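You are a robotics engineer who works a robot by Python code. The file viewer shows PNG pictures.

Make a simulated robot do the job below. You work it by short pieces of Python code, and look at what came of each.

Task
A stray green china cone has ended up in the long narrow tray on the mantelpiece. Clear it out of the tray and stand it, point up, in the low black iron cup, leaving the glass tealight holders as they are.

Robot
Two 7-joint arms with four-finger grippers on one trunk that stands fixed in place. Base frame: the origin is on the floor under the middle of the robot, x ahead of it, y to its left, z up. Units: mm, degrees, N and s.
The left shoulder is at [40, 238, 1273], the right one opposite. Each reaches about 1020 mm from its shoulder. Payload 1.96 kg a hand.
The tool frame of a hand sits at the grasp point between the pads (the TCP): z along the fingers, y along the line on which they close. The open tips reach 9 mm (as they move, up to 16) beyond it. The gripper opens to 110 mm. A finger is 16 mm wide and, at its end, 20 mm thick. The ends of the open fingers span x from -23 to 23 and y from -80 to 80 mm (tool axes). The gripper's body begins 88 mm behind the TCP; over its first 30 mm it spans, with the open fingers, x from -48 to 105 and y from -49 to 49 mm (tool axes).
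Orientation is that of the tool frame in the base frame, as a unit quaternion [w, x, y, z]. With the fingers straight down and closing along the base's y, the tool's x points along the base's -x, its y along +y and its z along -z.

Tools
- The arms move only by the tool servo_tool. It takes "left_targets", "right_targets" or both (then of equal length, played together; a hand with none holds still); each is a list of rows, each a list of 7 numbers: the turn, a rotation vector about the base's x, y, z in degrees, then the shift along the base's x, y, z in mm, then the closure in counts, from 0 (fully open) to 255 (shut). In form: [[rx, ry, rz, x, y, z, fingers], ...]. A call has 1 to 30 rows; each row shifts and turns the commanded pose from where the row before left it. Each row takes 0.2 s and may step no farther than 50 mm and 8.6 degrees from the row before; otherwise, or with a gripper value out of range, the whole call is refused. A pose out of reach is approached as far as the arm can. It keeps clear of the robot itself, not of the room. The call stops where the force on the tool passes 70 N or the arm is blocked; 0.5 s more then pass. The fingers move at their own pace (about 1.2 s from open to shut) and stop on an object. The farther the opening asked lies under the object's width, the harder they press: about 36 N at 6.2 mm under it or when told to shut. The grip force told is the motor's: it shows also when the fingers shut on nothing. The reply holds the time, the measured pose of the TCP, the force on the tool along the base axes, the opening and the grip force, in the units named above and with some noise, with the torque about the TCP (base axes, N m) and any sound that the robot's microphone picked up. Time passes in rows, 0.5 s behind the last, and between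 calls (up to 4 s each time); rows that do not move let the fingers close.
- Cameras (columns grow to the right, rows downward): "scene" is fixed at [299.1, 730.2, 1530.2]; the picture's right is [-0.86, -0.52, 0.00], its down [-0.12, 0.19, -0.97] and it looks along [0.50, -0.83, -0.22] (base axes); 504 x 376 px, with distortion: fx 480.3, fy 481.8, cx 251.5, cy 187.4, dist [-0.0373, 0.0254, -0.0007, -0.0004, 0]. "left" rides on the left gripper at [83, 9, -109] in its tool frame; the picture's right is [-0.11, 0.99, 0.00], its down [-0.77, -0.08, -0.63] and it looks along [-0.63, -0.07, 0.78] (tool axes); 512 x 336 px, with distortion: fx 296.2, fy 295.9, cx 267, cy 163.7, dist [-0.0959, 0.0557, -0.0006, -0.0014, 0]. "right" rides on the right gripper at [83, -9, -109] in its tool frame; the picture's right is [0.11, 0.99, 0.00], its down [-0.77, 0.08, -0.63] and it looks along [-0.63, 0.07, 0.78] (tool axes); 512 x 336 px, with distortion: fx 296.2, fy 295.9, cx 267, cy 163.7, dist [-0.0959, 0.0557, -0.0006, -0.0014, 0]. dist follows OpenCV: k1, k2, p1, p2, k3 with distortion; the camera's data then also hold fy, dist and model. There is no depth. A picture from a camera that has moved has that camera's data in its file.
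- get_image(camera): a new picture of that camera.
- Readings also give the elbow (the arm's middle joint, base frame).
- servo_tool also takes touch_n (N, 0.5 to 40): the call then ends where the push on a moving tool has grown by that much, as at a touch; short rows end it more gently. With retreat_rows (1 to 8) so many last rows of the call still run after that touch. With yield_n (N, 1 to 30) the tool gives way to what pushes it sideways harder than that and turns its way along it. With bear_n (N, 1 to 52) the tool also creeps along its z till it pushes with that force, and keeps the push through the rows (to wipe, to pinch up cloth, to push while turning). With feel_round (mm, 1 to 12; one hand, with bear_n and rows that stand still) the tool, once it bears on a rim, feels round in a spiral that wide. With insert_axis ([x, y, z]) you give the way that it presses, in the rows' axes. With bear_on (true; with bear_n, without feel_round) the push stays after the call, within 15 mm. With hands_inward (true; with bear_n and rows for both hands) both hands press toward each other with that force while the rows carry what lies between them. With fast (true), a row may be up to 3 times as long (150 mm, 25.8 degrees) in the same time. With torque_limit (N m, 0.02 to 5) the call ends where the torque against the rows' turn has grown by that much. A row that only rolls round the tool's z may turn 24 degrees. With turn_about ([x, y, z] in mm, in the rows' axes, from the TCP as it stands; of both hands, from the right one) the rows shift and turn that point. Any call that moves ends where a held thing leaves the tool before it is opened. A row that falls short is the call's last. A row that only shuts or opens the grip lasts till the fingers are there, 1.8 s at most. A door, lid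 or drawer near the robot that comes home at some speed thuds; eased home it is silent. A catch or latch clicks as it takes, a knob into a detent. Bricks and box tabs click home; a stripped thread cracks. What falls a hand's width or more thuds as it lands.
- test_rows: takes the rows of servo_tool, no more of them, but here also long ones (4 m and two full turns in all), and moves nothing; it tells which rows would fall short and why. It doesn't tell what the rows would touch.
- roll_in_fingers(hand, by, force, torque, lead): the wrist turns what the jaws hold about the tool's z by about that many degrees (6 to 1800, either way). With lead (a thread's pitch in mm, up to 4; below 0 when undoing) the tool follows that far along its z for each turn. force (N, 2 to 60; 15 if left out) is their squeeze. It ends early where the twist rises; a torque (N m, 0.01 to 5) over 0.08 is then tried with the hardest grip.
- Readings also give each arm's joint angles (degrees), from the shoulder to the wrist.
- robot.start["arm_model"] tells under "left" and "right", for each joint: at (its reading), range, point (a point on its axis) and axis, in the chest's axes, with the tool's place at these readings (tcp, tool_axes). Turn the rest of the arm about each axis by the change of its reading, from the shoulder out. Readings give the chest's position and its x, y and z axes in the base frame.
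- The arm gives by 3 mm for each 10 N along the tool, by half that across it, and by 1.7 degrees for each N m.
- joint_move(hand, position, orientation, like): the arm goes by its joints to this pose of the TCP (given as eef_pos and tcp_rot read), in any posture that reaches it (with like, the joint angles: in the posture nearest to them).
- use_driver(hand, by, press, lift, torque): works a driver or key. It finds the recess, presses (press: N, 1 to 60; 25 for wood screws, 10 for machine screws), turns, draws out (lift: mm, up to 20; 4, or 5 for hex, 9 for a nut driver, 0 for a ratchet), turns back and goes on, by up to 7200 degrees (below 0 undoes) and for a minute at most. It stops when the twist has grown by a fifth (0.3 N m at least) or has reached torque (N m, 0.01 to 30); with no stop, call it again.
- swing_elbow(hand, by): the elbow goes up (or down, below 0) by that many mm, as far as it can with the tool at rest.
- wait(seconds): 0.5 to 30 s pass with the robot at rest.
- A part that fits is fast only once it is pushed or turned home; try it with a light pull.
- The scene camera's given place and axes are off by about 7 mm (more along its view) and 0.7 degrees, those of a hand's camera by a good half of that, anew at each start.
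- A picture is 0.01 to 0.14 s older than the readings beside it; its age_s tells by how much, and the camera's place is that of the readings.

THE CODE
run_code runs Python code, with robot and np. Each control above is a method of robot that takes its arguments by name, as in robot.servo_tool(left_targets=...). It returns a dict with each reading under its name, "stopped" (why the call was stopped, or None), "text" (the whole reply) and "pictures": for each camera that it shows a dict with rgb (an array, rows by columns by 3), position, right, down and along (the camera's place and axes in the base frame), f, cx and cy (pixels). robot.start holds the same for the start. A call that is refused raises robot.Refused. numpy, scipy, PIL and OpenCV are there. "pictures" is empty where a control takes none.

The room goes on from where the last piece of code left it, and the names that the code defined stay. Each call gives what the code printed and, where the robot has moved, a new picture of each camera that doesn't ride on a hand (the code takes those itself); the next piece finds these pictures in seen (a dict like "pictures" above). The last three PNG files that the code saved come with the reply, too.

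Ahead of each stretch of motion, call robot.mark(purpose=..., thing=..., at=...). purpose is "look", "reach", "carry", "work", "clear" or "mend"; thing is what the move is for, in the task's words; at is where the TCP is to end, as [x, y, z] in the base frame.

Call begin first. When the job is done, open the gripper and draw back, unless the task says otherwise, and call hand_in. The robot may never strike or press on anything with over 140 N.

Request:
begin()

```text
The code runs in /workdir/runs/start0.
clock: 0.0
left_eef_pos: [339.1, 136.1, 1481.5]
left_tcp_rot: [0.0, -0.016, 1.0, -0.001]
left_contact_force: [0.1, -0.4, 0.4]
left_wrist_torque: [-0.02, 0.04, -0.01]
left_gripper_width: 109.9
left_finger_force: 0.1
left_joint angles: [134.8, 31.9, -74.6, 104.6, -98.4, 146.8, -148.3]
left_elbow: [311.8, 442.5, 1555.7]
right_eef_pos: [351.0, -100.8, 1410.1]
right_tcp_rot: [0.0, -0.015, 1.0, 0.001]
right_contact_force: [0.7, 0.2, 0.2]
right_wrist_torque: [0.04, -0.01, -0.01]
right_gripper_width: 109.8
right_finger_force: 0.1
right_joint angles: [125.2, 28.7, -70.9, 112.4, -96.9, 136.5, -136.9]
right_elbow: [362.1, -425.1, 1513.9]
chest position: [-0.4, 0.2, 1273.6]
chest axes: [[1.0, 0.0, 0.0], [0.0, 1.0, 0.0], [0.0, 0.0, 1.0]]
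at 0 s; pictures: scene
```

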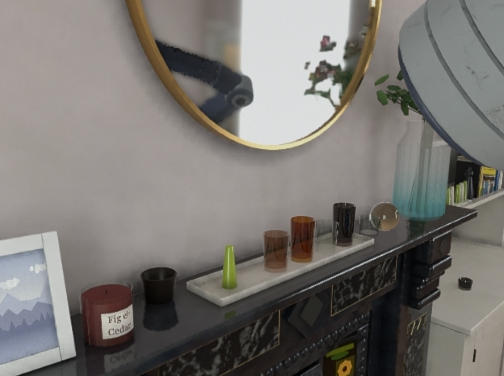

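```python
from PIL import Image
import cv2
print(robot.start.keys())
print(robot.start['arm_model'])
P={}
for c in ['scene','left','right']:
    r=robot.get_image(camera=c)
    p=r['pictures'][c]; P[c]=p
    print(c,{k:v for k,v in p.items() if k!='rgb'})
    im=Image.fromarray(p['rgb']); im=im.resize((im.width*3,im.height*3),Image.LANCZOS); im.save(c+'.png')
```

```text
dict_keys(['stopped', 'text', 'clock', 'left_eef_pos', 'left_tcp_rot', 'left_contact_force', 'left_wrist_torque', 'left_gripper_width', 'left_finger_force', 'left_joint angles', 'left_elbow', 'right_eef_pos', 'right_tcp_rot', 'right_contact_force', 'right_wrist_torque', 'right_gripper_width', 'right_finger_force', 'right_joint angles', 'right_elbow', 'chest position', 'chest axes', 'pictures', 'arm_model'])
{'left': {'at': [134.8, 31.88, -74.63, 104.59, -98.42, 146.81, -148.33], 'range': [[-66.0, 170.0], [-23.0, 147.0], [-147.0, 147.0], [2.0, 144.0], [-164.0, 164.0], [-164.0, 164.0], [-172.0, 172.0]], 'point': [[40.0, 161.1, 0.0], [40.0, 238.3, 0.0], [120.0, 308.4, 79.4], [312.4, 445.0, 282.9], [335.0, 353.3, 348.2], [339.1, 137.2, 436.6], [339.0, 137.1, 381.6]], 'axis': [[0.0, -1.0, 0.0], [-0.7046, 0.0, 0.7096], [-0.6025, -0.5282, -0.5983], [0.7788, -0.225, -0.5856], [-0.0172, 0.9254, -0.3785], [0.4298, 0.7526, 0.499], [0.0006, 0.0013, 1.0]], 'slides': [False, False, False, False, False, False, False], 'tcp': [338.9, 136.9, 208.7], 'tool_axes': [[-0.9994, -0.0339, 0.0006], [-0.0339, 0.9994, -0.0013], [-0.0006, -0.0013, -1.0]]}, 'right': {'at': [125.2, 28.67, -70.92, 112.44, -96.93, 136.5, -136.91], 'range': [[-66.0, 170.0], [-23.0, 147.0], [-147.0, 147.0], [2.0, 144.0], [-164.0, 164.0], [-164.0, 164.0], [-172.0, 172.0]], 'point': [[40.0, -161.1, 0.0], [40.0, -238.3, 0.0], [135.2, -302.0, 67.1], [363.3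, -423.2, 241.3], [376.0, -323.0, 295.9], [351.4, -101.2, 364.9], [351.3, -101.2, 309.9]], 'axis': [[0.0, -1.0, 0.0], [0.5764, 0.0, -0.8172], [0.717, -0.4798, 0.5057], [-0.6729, -0.2868, 0.6819], [-0.1053, 0.9495, 0.2954], [-0.6118, 0.6141, -0.4987], [-0.0008, 0.0017, -1.0]], 'slides': [False, False, False, False, False, False, False], 'tcp': [351.2, -100.9, 137.0], 'tool_axes': [[-0.9995, -0.0318, 0.0007], [-0.0318, 0.9995, 0.0017], [-0.0008, 0.0017, -1.0]]}}
scene {'position': array([ 299.1,  730.2, 1530.2]), 'right': array([-0.8566, -0.5159,  0.    ]), 'down': array([-0.1154,  0.1917, -0.9746]), 'along': array([ 0.5029, -0.8349, -0.2237]), 'f': 480.3, 'cx': 251.5, 'cy': 187.4, 'fy': 481.8, 'dist': array([-0.0373,  0.0254, -0.0007, -0.0004,  0.    ]), 'model': 'radial', 'age_s': 0.044}
left {'position': array([ 255. ,  143.4, 1592.1]), 'right': array([ 0.0738,  0.9972, -0.0023]), 'down': array([ 0.7745, -0.0558,  0.6301]), 'along': array([ 0.6283, -0.0483, -0.7764]), 'f': 296.2, 'cx': 267.0, 'cy': 163.7, 'fy': 295.9, 'dist': array([-0.0959,  0.0557, -0.0006, -0.0014,  0.    ]), 'model': 'radial', 'age_s': 0.019}
right {'position': array([ 267.3, -114.6, 1519.3]), 'right': array([-0.1389,  0.9903,  0.0033]), 'down': array([0.7699, 0.1059, 0.6293]), 'along': array([ 0.6229,  0.0899, -0.7771]), 'f': 296.2, 'cx': 267.0, 'cy': 163.7, 'fy': 295.9, 'dist': array([-0.0959,  0.0557, -0.0006, -0.0014,  0.    ]), 'model': 'radial', 'age_s': 0.017}
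at 0 s; pictures: scene.png, left.png, right.png
```

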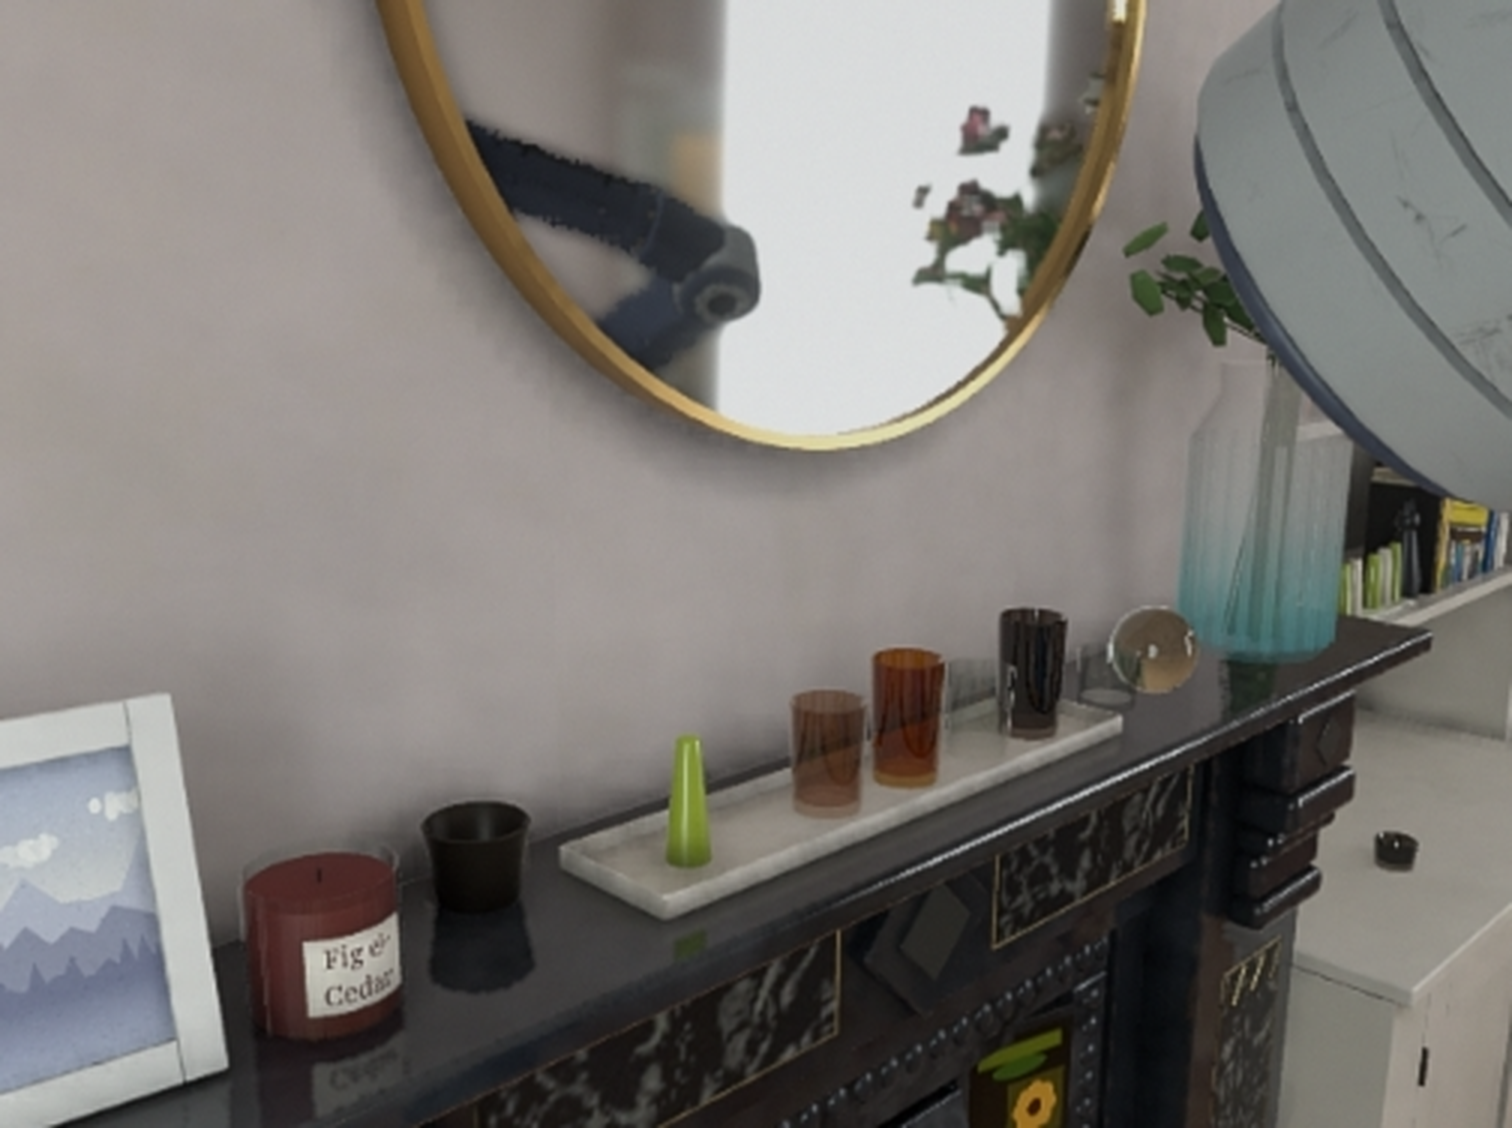

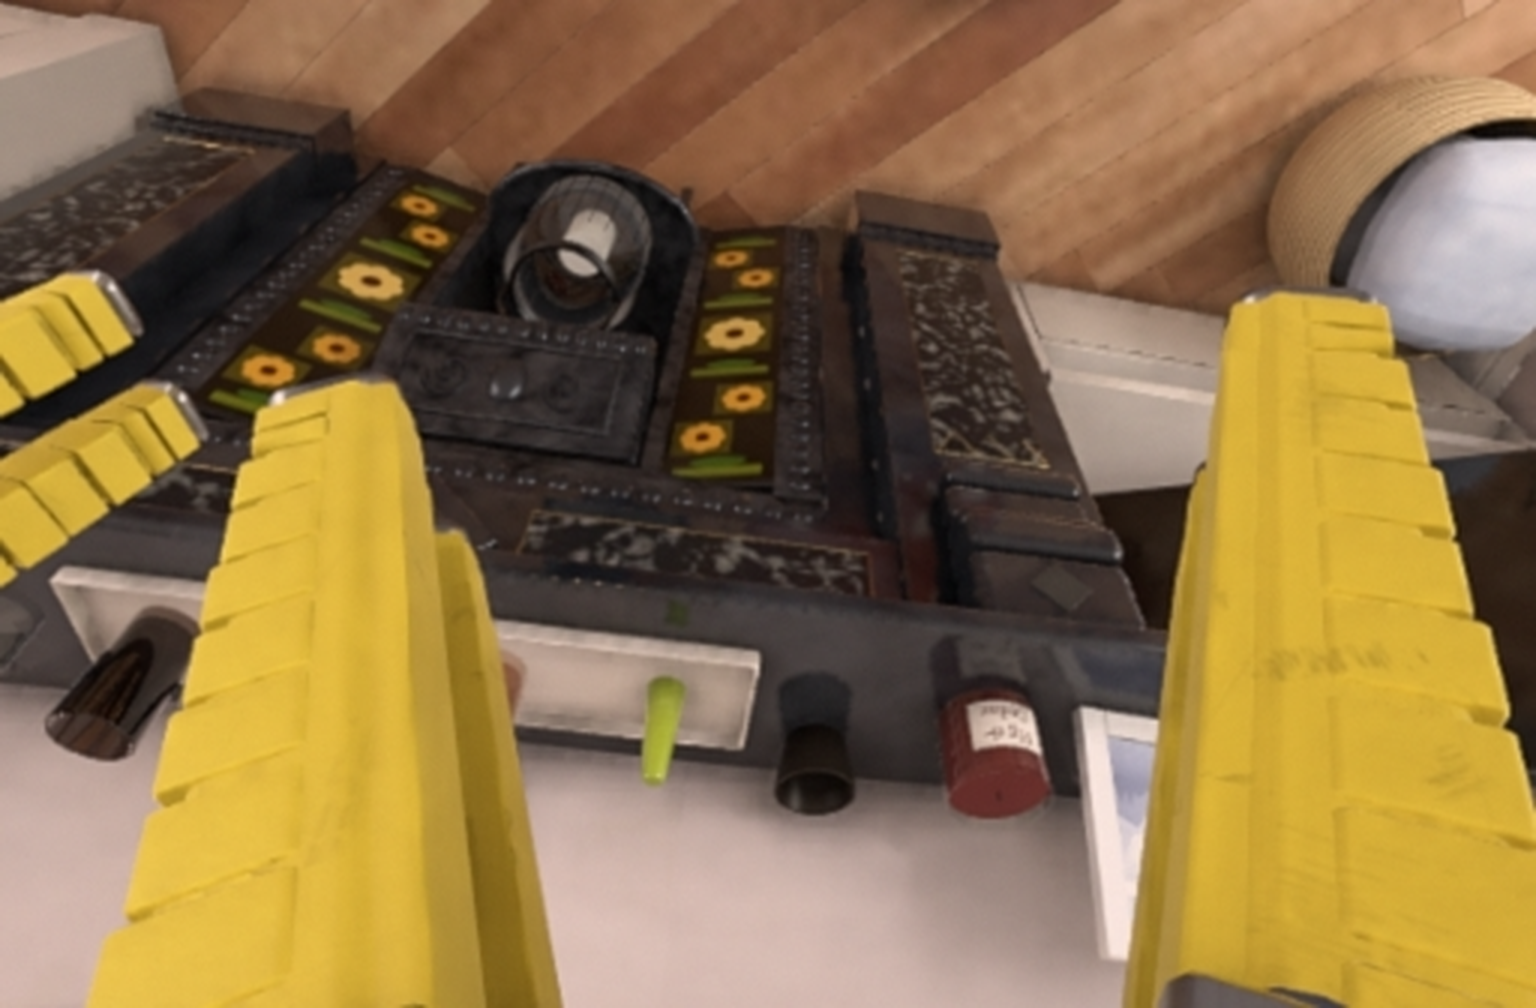

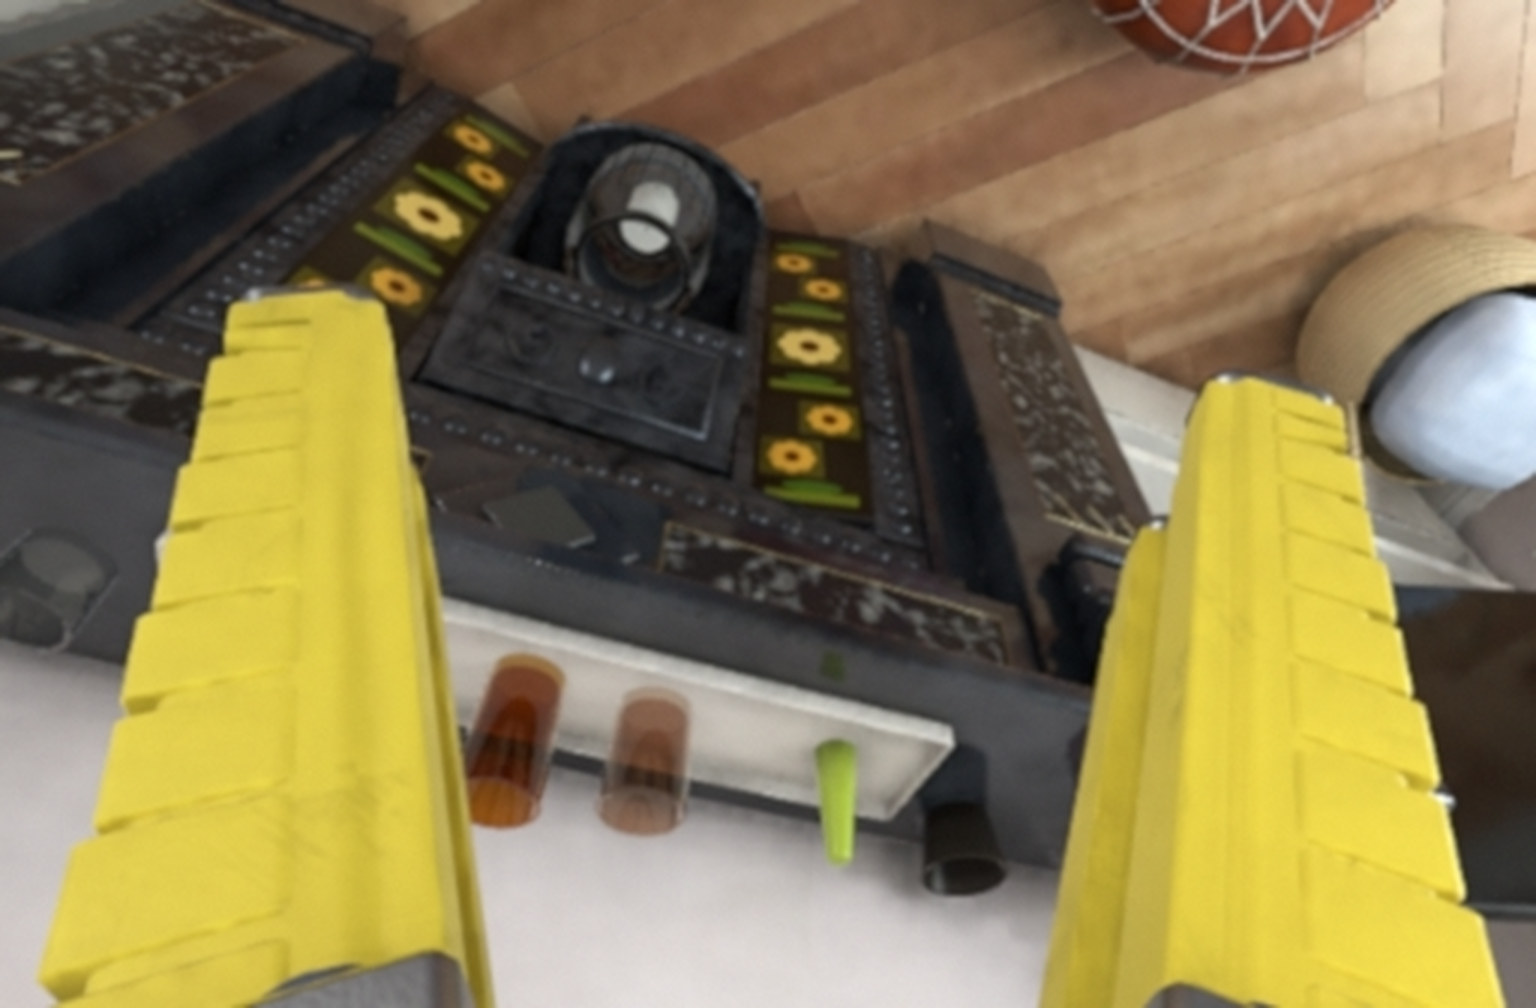

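```python
from PIL import ImageDraw
def crop(p,box,s,name,gamma=1.0,marks=()):
    a=p['rgb'].astype(float)/255
    a=(a**gamma*255).astype(np.uint8)
    im=Image.fromarray(a).crop(box); im=im.resize((im.width*s,im.height*s),Image.BICUBIC)
    d=ImageDraw.Draw(im)
    for x in range((box[0]//10+1)*10,box[2],10):
        X=(x-box[0]+.5)*s; d.line([X,0,X,8],fill='red'); d.text((X+2,8),str(x),fill='red')
    for y in range((box[1]//10+1)*10,box[3],10):
        Y=(y-box[1]+.5)*s; d.line([0,Y,8,Y],fill='red'); d.text((10,Y-4),str(y),fill='red')
    for (u,v) in marks:
        X=(u-box[0]+.5)*s;Y=(v-box[1]+.5)*s; d.ellipse([X-1.5,Y-1.5,X+1.5,Y+1.5],fill='cyan')
    im.save(name)
crop(P['scene'],(125,225,305,325),8,'a.png',0.7)
crop(P['left'],(190,195,310,285),10,'b.png',0.7)
crop(P['right'],(240,220,360,310),10,'c.png',0.7)
```

```text
at 0 s; pictures: a.png, b.png, c.png
```

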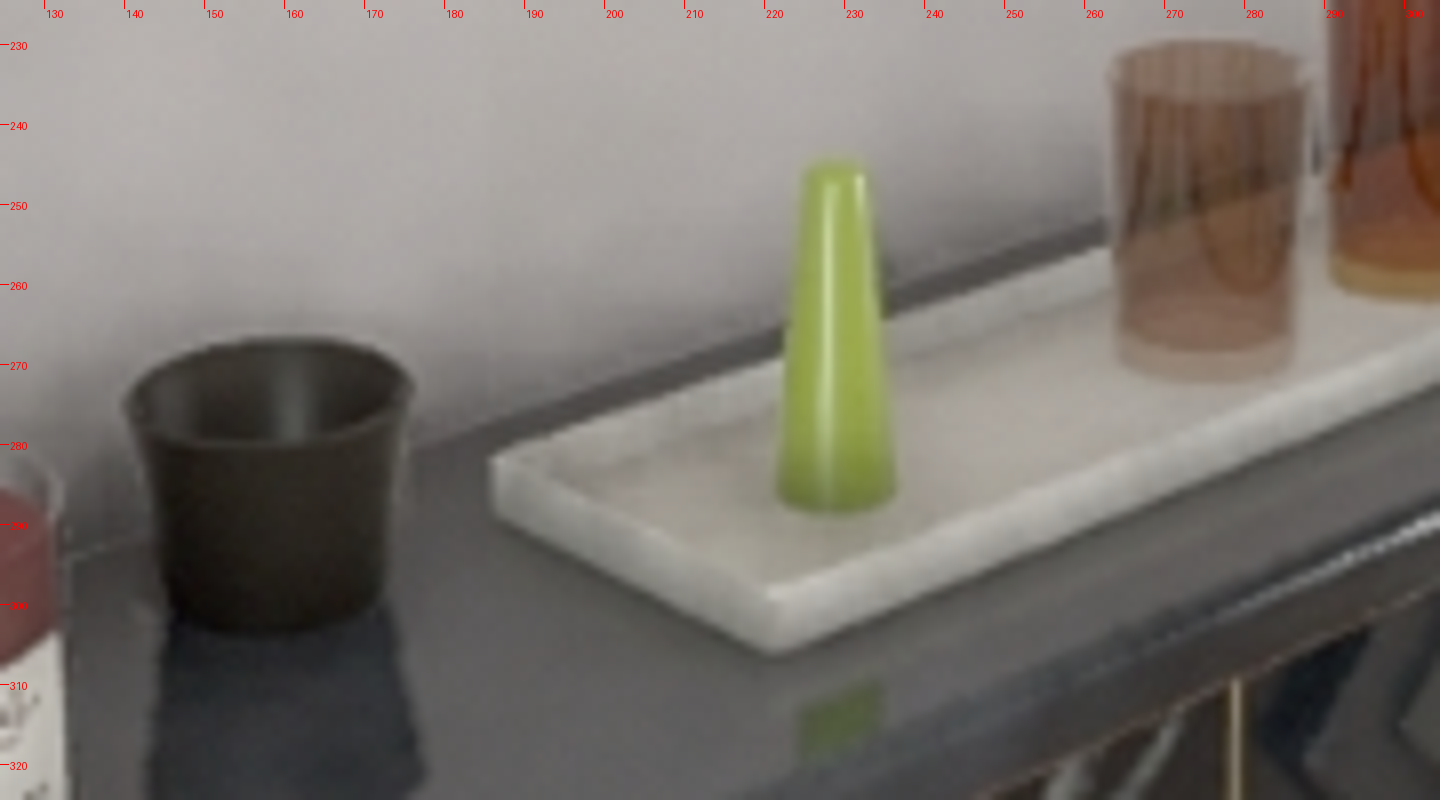

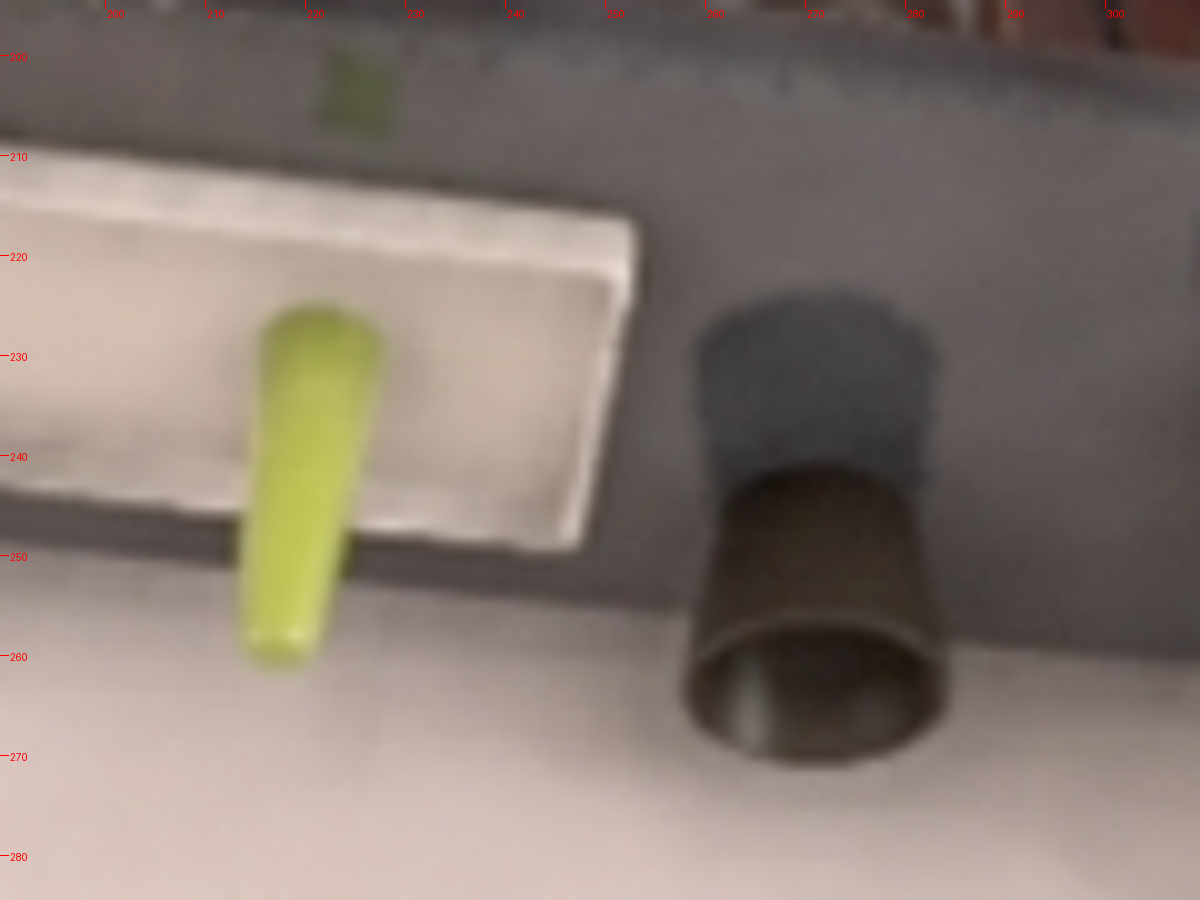

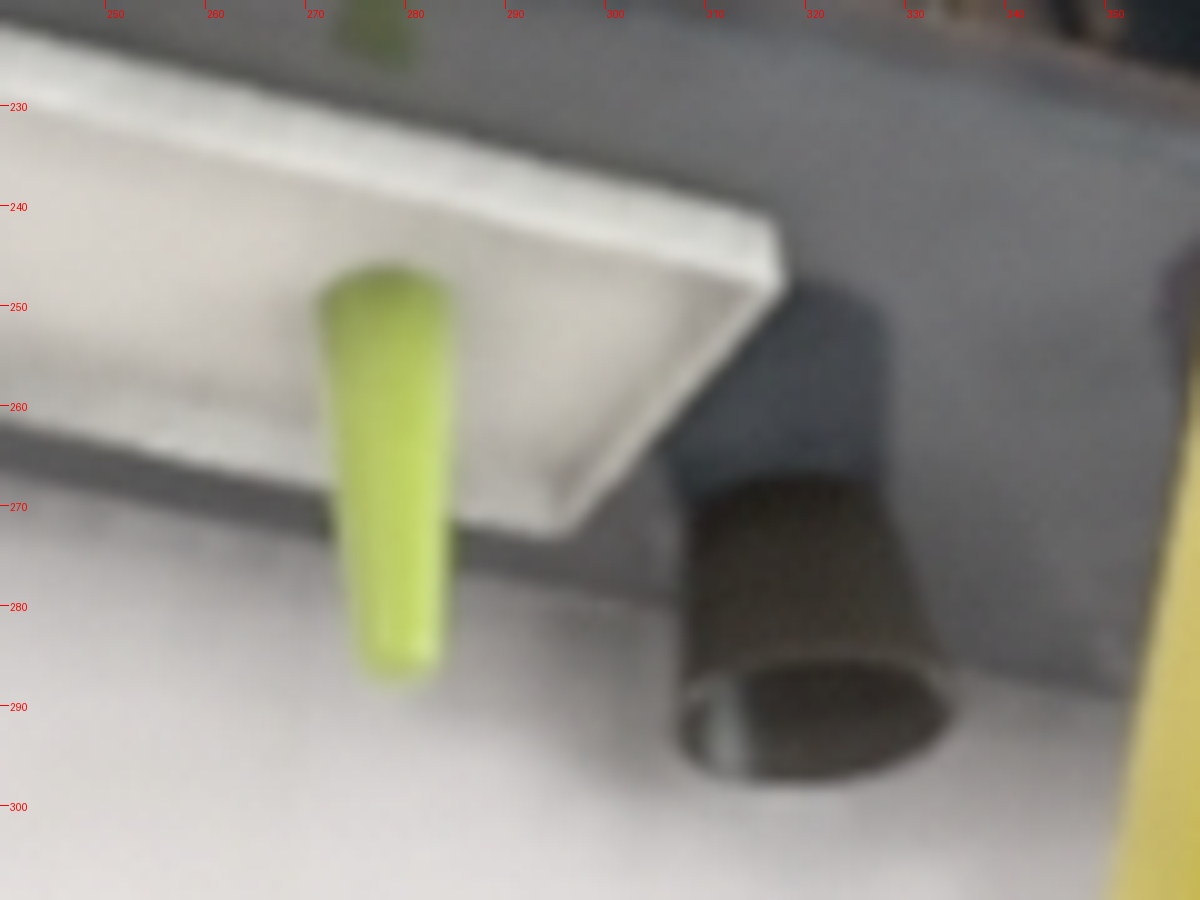

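```python
from scipy.spatial.transform import Rotation as Rot
from scipy.optimize import least_squares
def Kof(p): return np.array([[p['f'],0,p['cx']],[0,p['fy'],p['cy']],[0,0,1.]])
def Rof(p): return np.array([p['right'],p['down'],p['along']])
def ray(p,uv):
    n=cv2.undistortPoints(np.array([[uv]],float),Kof(p),np.array(p['dist']))[0,0]
    d=Rof(p).T@np.array([n[0],n[1],1]); return np.array(p['position']),d/np.linalg.norm(d)
def proj(p,X):
    X=np.atleast_2d(np.array(X,float))
    c=(X-p['position'])@Rof(p).T
    return cv2.projectPoints(c,np.zeros(3),np.zeros(3),Kof(p),np.array(p['dist']))[0][:,0]
def tri(obs):
    A=np.zeros((3,3));b=np.zeros(3)
    for p,uv in obs:
        o,d=ray(p,uv);M=np.eye(3)-np.outer(d,d);A+=M;b+=M@o
    X=np.linalg.solve(A,b)
    return X,[np.round(proj(p,X)[0]-uv,1) for p,uv in obs]
def onz(p,uv,z):
    o,d=ray(p,uv);return o+d*(z-o[2])/d[2]
S,L,R=P['scene'],P['left'],P['right']
pts={'tip':[(229,245.5),(217.6,258.5),(279.6,285.5)],
'base':[(229,285.7),(221.7,229),(278,250.3)],
'cuprim':[(158.2,273.5),(271,263.5),(321,291)],
'cupbase':[(158.5,298.5),(271.2,247),(318.2,271.5)],
'trayFLtop':[(220.5,298.5),(252.5,222),(317.8,248)],
'trayFLbot':[(221.5,306.5),(252.7,216.5),(316.5,241.3)],
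'trayBLtop':[(186,281.5),(247.3,249.5),(295.8,273)],
'glass1rim':[(275.5,233),None,(214.2,269.5)],
'candletop':[(106,292),(332,264),None],
}
for k,v in pts.items():
    obs=[(p,uv) for p,uv in zip((S,L,R),v) if uv]
    X,res=tri(obs); print(k,X.round(1),res)
    if len(obs)==3:
        print('    ',[tri([obs[i],obs[j]])[0].round(1) for i,j in((0,1),(0,2),(1,2))])
```

```text
tip [ 804.8  -10.  1219.7] [array([-3.6, -5.8]), array([-1.5, -3.8]), array([ 1.4, -2.5])]
     [array([ 799.4,   -5.6, 1220.2]), array([ 802.1,  -12.4, 1216.5]), array([ 822.7,  -10.1, 1216.6])]
base [ 807.6  -10.6 1134.8] [array([-4.1, -6.1]), array([-1.1, -3.8]), array([ 1.1, -2.4])]
     [array([ 803. ,   -7.3, 1135.2]), array([ 804.4,  -12.3, 1131.5]), array([ 823.4,  -10.8, 1132. ])]
cuprim [ 889.4  102.  1182.6] [array([-3.5, -5.8]), array([-1.4, -3.7]), array([ 1. , -1.5])]
     [array([ 884.4,  105.2, 1183.7]), array([ 887. ,   99.8, 1178.7]), array([ 908.4,  104.6, 1178.9])]
cupbase [ 891.9  102.7 1131.6] [array([-3.7, -5.8]), array([-1.3, -3.9]), array([ 1. , -1.2])]
     [array([ 886.9,  105.9, 1133.3]), array([ 889. ,  100.6, 1127.4]), array([ 911.5,  105.4, 1126.4])]
trayFLtop [ 772.7   68.3 1147.2] [array([-4.2, -6. ]), array([-1.1, -3.7]), array([ 1. , -2.1])]
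     [array([ 768.8,   70.9, 1147.6]), array([ 769.8,   66.7, 1144. ]), array([ 786.3,   69.6, 1144.9])]
trayFLbot [ 771.7   67.7 1131.2] [array([-4.4, -5.9]), array([-1.3, -3.8]), array([ 1.1, -1.9])]
     [array([ 767.2,   71. , 1132.4]), array([ 768.7,   65.7, 1127.9]), array([ 787.3,   69.3, 1126.9])]
trayBLtop [ 873.7   42.8 1148.9] [array([-4. , -6.1]), array([-1.7, -4. ]), array([ 1.4, -1.8])]
     [array([ 867. ,   47.7, 1151. ]), array([ 870.8,   40. , 1144.8]), array([ 897.4,   44.3, 1142.1])]
glass1rim [ 768.4 -141.7 1211.5] [array([-1.8, -4.1]), array([ 0.9, -5.2])]
candletop [ 864.3  247.7 1206.9] [array([-2.6, -5.3]), array([-0.5, -4.1])]
at 0 s; pictures: none, as the robot has not moved
```

```python
def adj(p,d):
    q=dict(p); Rm=Rof(p); U,_,Vt=np.linalg.svd(Rm); Rm=U@Vt
    q['position']=np.array(p['position'])+Rm.T@d[:3]
    R2=Rot.from_rotvec(np.radians(d[3:])).as_matrix()@Rm
    q['right'],q['down'],q['along']=R2
    return q
f3=lambda u,v:((u+.5)/3-.5,(v+.5)/3-.5)
pts2=dict(pts)
pts2.update({'gold1':[f3(838,1034),f3(533,510),f3(668,524)],
'sun1':[f3(1035,1105),None,None],
'sunA':[None,f3(703,437),f3(792,456)],'sunB':[None,f3(743,397),f3(829,420)],'sunC':[None,f3(735,333),f3(809,346)],'sunD':[None,f3(731,258),f3(794,263)],
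'sunE':[None,f3(371,281),f3(428,215)],'sunF':[None,f3(418,205),f3(472,138)],'sunG':[None,f3(336,347),f3(398,286)],
'trayFR':[f3(1122,716),f3(51,582),None],
'frame':[f3(228,1070),f3(1078,708),None]})
pts2['sun1'][1]=f3(268,370)
keys=list(pts2)
X0=np.array([tri([(p,uv) for p,uv in zip((S,L,R),pts2[k]) if uv])[0] for k in keys])
sig=np.array([4,4,7,.45,.45,.45]+[2.5,2.5,3.5,.25,.25,.25]*2)
def res(x):
    cams=[adj(p,x[6*i:6*i+6]) for i,p in enumerate((S,L,R))]
    X=x[18:].reshape(-1,3); r=list(x[:18]/sig)
    for k,Xk in zip(keys,X):
        for c,uv in zip(cams,pts2[k]):
            if uv: r+=list((proj(c,Xk)[0]-uv)/0.5)
    return np.array(r)
sol=least_squares(res,np.r_[np.zeros(18),X0.ravel()],loss='soft_l1',f_scale=2)
print(sol.x[:18].reshape(3,6).round(2),np.abs(sol.fun[18:]).max())
XX=dict(zip(keys,sol.x[18:].reshape(-1,3)))
for k in keys: print(k,XX[k].round(1))
Sa,La,Ra=[adj(p,sol.x[6*i:6*i+6]) for i,p in enumerate((S,L,R))]
zm=XX['trayFLbot'][2]
u=XX['trayFLtop']-XX['trayFR']; u[2]=0;u/=np.linalg.norm(u); n=np.array([u[1],-u[0],0]); print('n',n,np.degrees(np.arctan2(n[1],n[0])))
for c,uv in [(La,(190,249)),(La,(257,255.5)),(La,(309,260.5)),(Ra,(240,266.5)),(Ra,(306,280)),(Ra,(351,289.5)),(Sa,(180,279.5)),(Sa,(262,251.5))]:
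    w=onz(c,uv,zm); print('wall',w.round(1),((w-XX['cuprim'])@n).round(1))
for c,uv in [(La,(240,196.5)),(La,(300,202.5))]:
    w=onz(c,uv,zm); print('edge',w.round(1),((w-XX['cuprim'])@n).round(1))
o,d=ray(Sa,f3(815,450)); t=((XX['cuprim']+n*25-o)@n)/(d@n); print('mirror bottom',o+t*d)
```

```text
[[-4.13 -3.49  2.34 -0.6   0.74  0.22]
 [-0.83 -1.57  1.29 -0.14  0.05 -0.01]
 [ 0.61 -0.31 -1.23  0.07 -0.06 -0.  ]] 1.2383275744981574
tip [ 814.8   -9.8 1220. ]
base [ 816.5  -10.4 1135.3]
cuprim [ 899.   103.5 1182.8]
cupbase [ 900.8  104.  1131.8]
trayFLtop [ 780.2   69.2 1148.2]
trayFLbot [ 778.9   68.5 1132.2]
trayBLtop [ 883.2   43.5 1148.9]
glass1rim [ 783.4 -141.7 1214.9]
candletop [ 876.6  248.  1206.5]
gold1 [ 778.8 -156.3  944. ]
sun1 [ 760.9 -562.   663.3]
sunA [896.6 -34.  669.3]
sunB [894.   12.8 586.6]
sunC [898.4 -10.3 397.7]
sunD [893.5 -33.5 133.6]
sunE [ 767.  -534.6  402. ]
sunF [ 752.1 -553.3  134.8]
sunG [ 770.8 -506.2  594.8]
trayFR [ 661.8 -448.  1139.4]
frame [ 862.9  325.  1137.3]
n [ 0.97480928 -0.22304007  0.        ] -12.887654160229994
wall [ 897.4 -110.3 1132.2] 46.2
wall [ 937.6   63.5 1132.2] 46.5
wall [ 972.5  203.5 1132.2] 49.4
wall [ 899.9  -88.3 1132.2] 43.6
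wall [ 941.4   82.8 1132.2] 46.0
wall [ 977.3  215.1 1132.2] 51.5
wall [ 924.4   12.9 1132.2] 45.0
wall [ 865.9 -224.2 1132.2] 40.8
edge [ 711.    48.  1132.2] -170.9
edge [ 739.5  178.9 1132.2] -172.3
mirror bottom [ 847.62909384 -233.03196027 1380.85723212]
at 0 s; pictures: none, as the robot has not moved
```

```python
def q2R(q): return Rot.from_quat([q[1],q[2],q[3],q[0]])
yaw=-14.5; tilt=57
Rdown=Rot.from_matrix(np.diag([-1.,1,-1]))
Rg=Rot.from_euler('z',yaw,degrees=True)*Rot.from_euler('y',-tilt,degrees=True)*Rdown
nf=np.array([np.cos(np.radians(yaw)),np.sin(np.radians(yaw)),0]); nl=np.array([-nf[1],nf[0],0]); up=np.array([0,0,1.])
print(Rg.as_matrix().round(3))
def ease(n):
    t=np.linspace(0,1,n+1); return (1-np.cos(np.pi*t))/2
def rows_line(p0,R0,p1,R1,g0,g1,n):
    s=ease(n); rv=np.degrees((R1*R0.inv()).as_rotvec()); d=np.array(p1)-p0
    return [[*(rv*(s[i+1]-s[i])).tolist(),*(d*(s[i+1]-s[i])).tolist(),float(round(g0+(g1-g0)*s[i+1]))] for i in range(n)]
p0=np.array(robot.start['left_eef_pos']);R0=q2R(robot.start['left_tcp_rot'])
cross=np.array([23,0,6.])
pg=np.array([815.5,-10,1195])-Rg.apply(cross); print('grasp',pg)
pre=pg-nf*85+up*25; print('pre',pre)
rows=rows_line(p0,R0,pre,Rg,0,90,16)
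print(np.abs(np.array(rows)).max(0), np.linalg.norm(np.array(rows)[:,3:6],axis=1).max())
pc=np.array([900,104,1195])-Rg.apply(cross)
ext=[[0,0,0,*(pg-pre),90],[0,0,0,0,0,70,90],[0,0,0,*(pc-pg),90],[0,0,0,0,0,-70,90]]
r=robot.test_rows(left_targets=rows+[[float(x) for x in e] for e in ext]); print(r['text'])
```

```text
[[-0.527  0.25   0.812]
 [ 0.136  0.968 -0.21 ]
 [-0.839 -0.    -0.545]]
grasp [ 822.75595133  -11.87651661 1217.55725727]
pre [ 740.4634019     9.40578374 1242.55725727]
[ 0.60508358  5.54478514  1.45371019 39.15105766 12.35840772 23.30770831
 90.        ] 47.21000766973745
every row is in reach
at 0 s; pictures: scene
```

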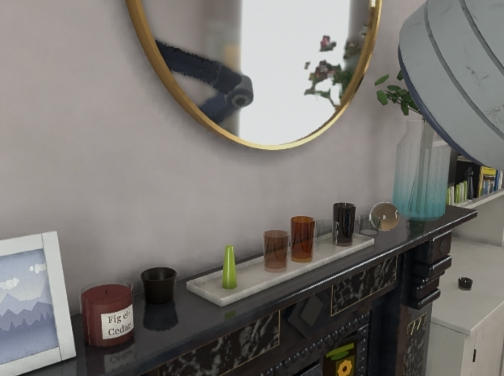

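```python
robot.mark(purpose='reach',thing='green china cone',at=pg.round(0).tolist())
r=robot.servo_tool(left_targets=rows); print(r['text'])
def snap(cams=('left','right','scene')):
    out={}
    for c in cams:
        r=robot.get_image(camera=c); out[c]=r['pictures'][c]; out['r']=r
    return out
def show(p,name,s=3,rot=False,gamma=0.8):
    a=((p['rgb']/255.)**gamma*255).astype(np.uint8)
    im=Image.fromarray(a); im=im.resize((im.width*s,im.height*s),Image.BICUBIC)
    if rot: im=im.rotate(180)
    im.save(name)
r1=r;P1=snap()
show(P1['left'],'a.png'); show(P1['right'],'b.png'); show(P1['scene'],'c.png')
```

```text
clock: 3.6
left_eef_pos: [739.9, 10.8, 1241.1]
left_tcp_rot: [0.471, 0.112, 0.873, -0.06]
left_contact_force: [-0.1, -0.2, 0.1]
left_wrist_torque: [0.03, 0.02, 0.02]
left_gripper_width: 72.7
left_finger_force: 2.4
left_joint angles: [98.5, 23.7, -87.6, 101.4, -157.9, 83.8, -133.0]
left_elbow: [454.9, 386.0, 1338.2]
right_eef_pos: [351.1, -100.7, 1410.1]
right_tcp_rot: [0.0, -0.015, 1.0, 0.001]
right_contact_force: [-0.2, -0.3, 0.4]
right_wrist_torque: [0.0, -0.01, 0.01]
right_gripper_width: 109.8
right_finger_force: 0.0
right_joint angles: [125.2, 28.7, -70.9, 112.4, -96.9, 136.5, -136.9]
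right_elbow: [362.1, -425.1, 1513.9]
left joints allow a turn about the tool's z of: [100.0, -310.0]
chest position: [-0.4, 0.2, 1273.6]
chest axes: [[1.0, 0.0, 0.0], [0.0, 1.0, 0.0], [0.0, 0.0, 1.0]]
at 4 s; pictures: scene, a.png, b.png, c.png
```

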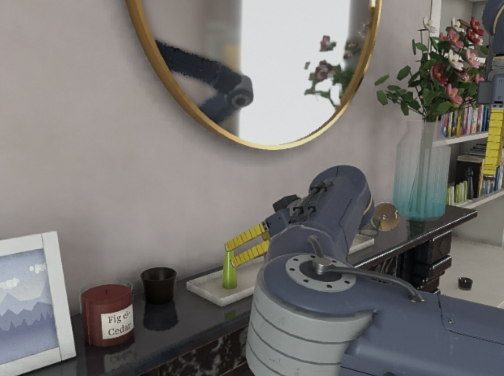

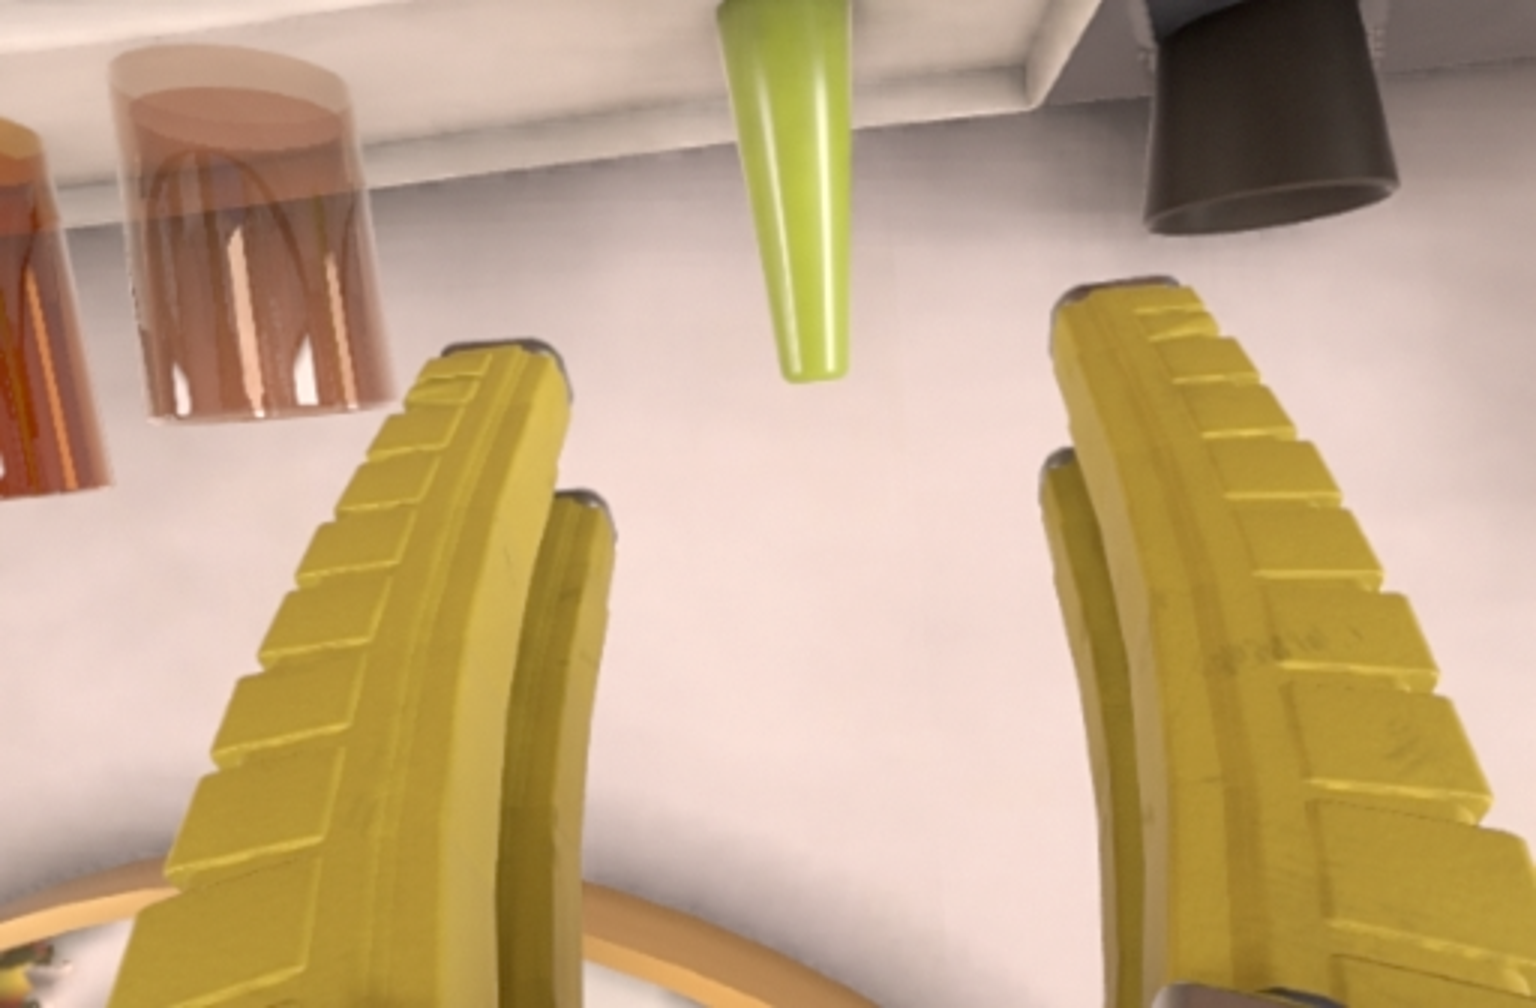

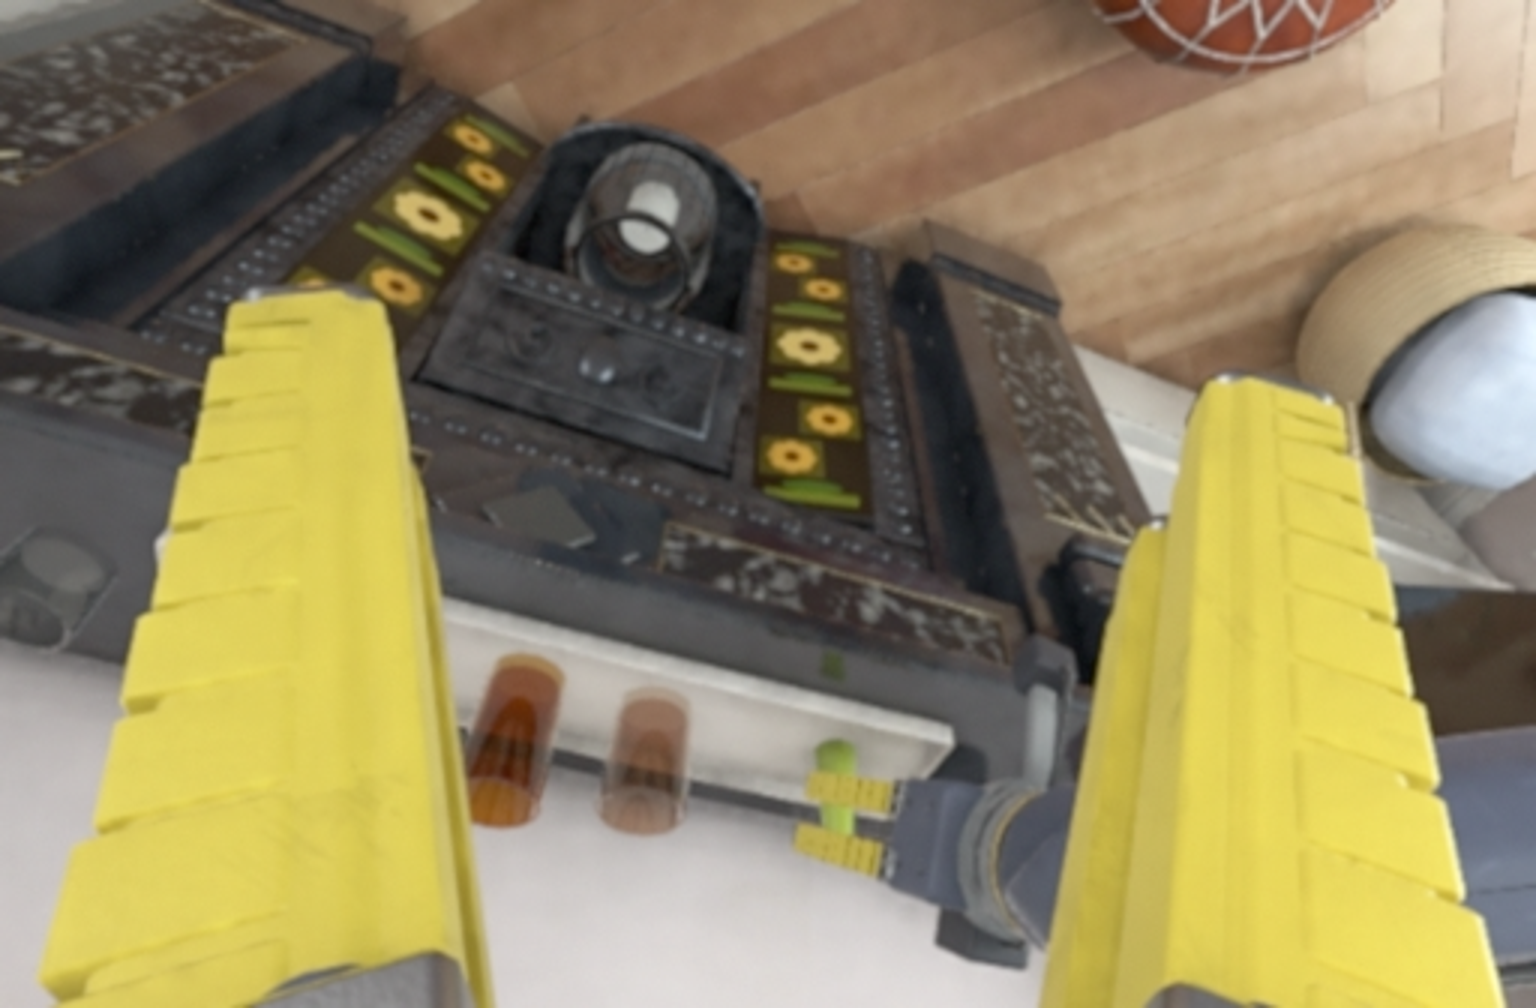

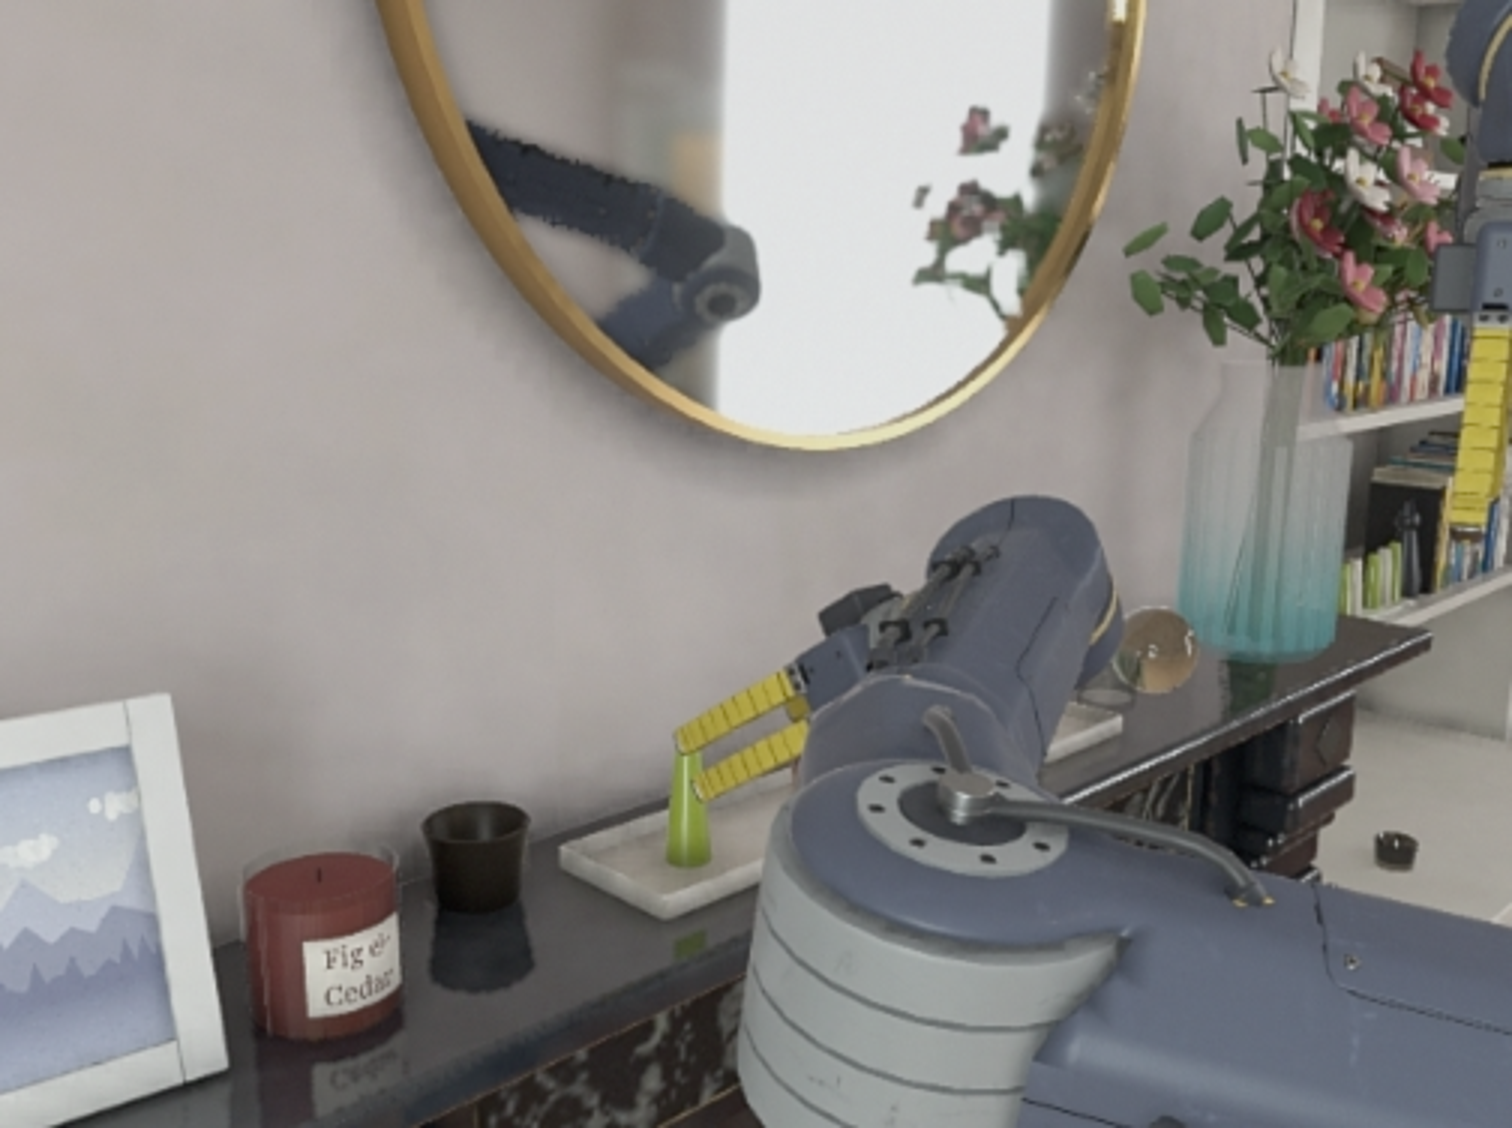

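```python
T1=(np.array(r1['left_eef_pos']),q2R(r1['left_tcp_rot']))
print(P1['r']['left_eef_pos'],P1['r']['left_tcp_rot'],(T1[1]*Rg.inv()).as_rotvec(degrees=True))
tw=lambda T,x:T[0]+T[1].apply(np.array(x,float))
tips=[tw(T1,[x,y,13]) for x in(23,7,-7,-23) for y in (36.4,-36.4,56,-56)]
L1=adj(P1['left'],sol.x[6:12])
mk=[XX[k] for k in('tip','base','cuprim','cupbase','trayBLtop','glass1rim')]
crop(P1['left'],(130,0,480,190),4,'a.png',0.7,proj(L1,tips+mk))
crop(P1['scene'],(200,200,300,295),10,'b.png',0.7,proj(Sa,tips+mk))
crop(P1['right'],(250,235,330,305),12,'c.png',0.7,proj(Ra,tips+mk))
```

```text
Traceback (most recent call last):
  File "code7", line 3, in <module>
    print(P1['r']['left_eef_pos'],P1['r']['left_tcp_rot'],(T1[1]*Rg.inv()).as_rotvec(degrees=True))
          ~~~~~~~^^^^^^^^^^^^^^^^
KeyError: 'left_eef_pos'
at 4 s; pictures: none, as the robot has not moved
```

```python
print((T1[1]*Rg.inv()).as_rotvec(degrees=True), T1[1].inv().apply(P1['left']['position']-T1[0]), R0.inv().apply(L['position']-p0))
tw=lambda T,x:T[0]+T[1].apply(np.array(x,float))
tips=[tw(T1,[x,y,13]) for x in(23,7,-7,-23) for y in (36.4,-36.4,56,-56)]
L1=adj(P1['left'],sol.x[6:12])
mk=[XX[k] for k in('tip','base','cuprim','cupbase','trayBLtop','glass1rim')]
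crop(P1['left'],(130,0,480,190),4,'a.png',0.7,proj(L1,tips+mk))
crop(P1['scene'],(200,200,300,295),10,'b.png',0.7,proj(Sa,tips+mk))
crop(P1['right'],(250,235,330,305),12,'c.png',0.7,proj(Ra,tips+mk))
```

```text
[ 0.11914676  0.28940871 -0.09834376] [  82.84155146    7.76305301 -110.21334928] [  83.82695017    9.76561414 -110.61706561]
at 4 s; pictures: a.png, b.png, c.png
```

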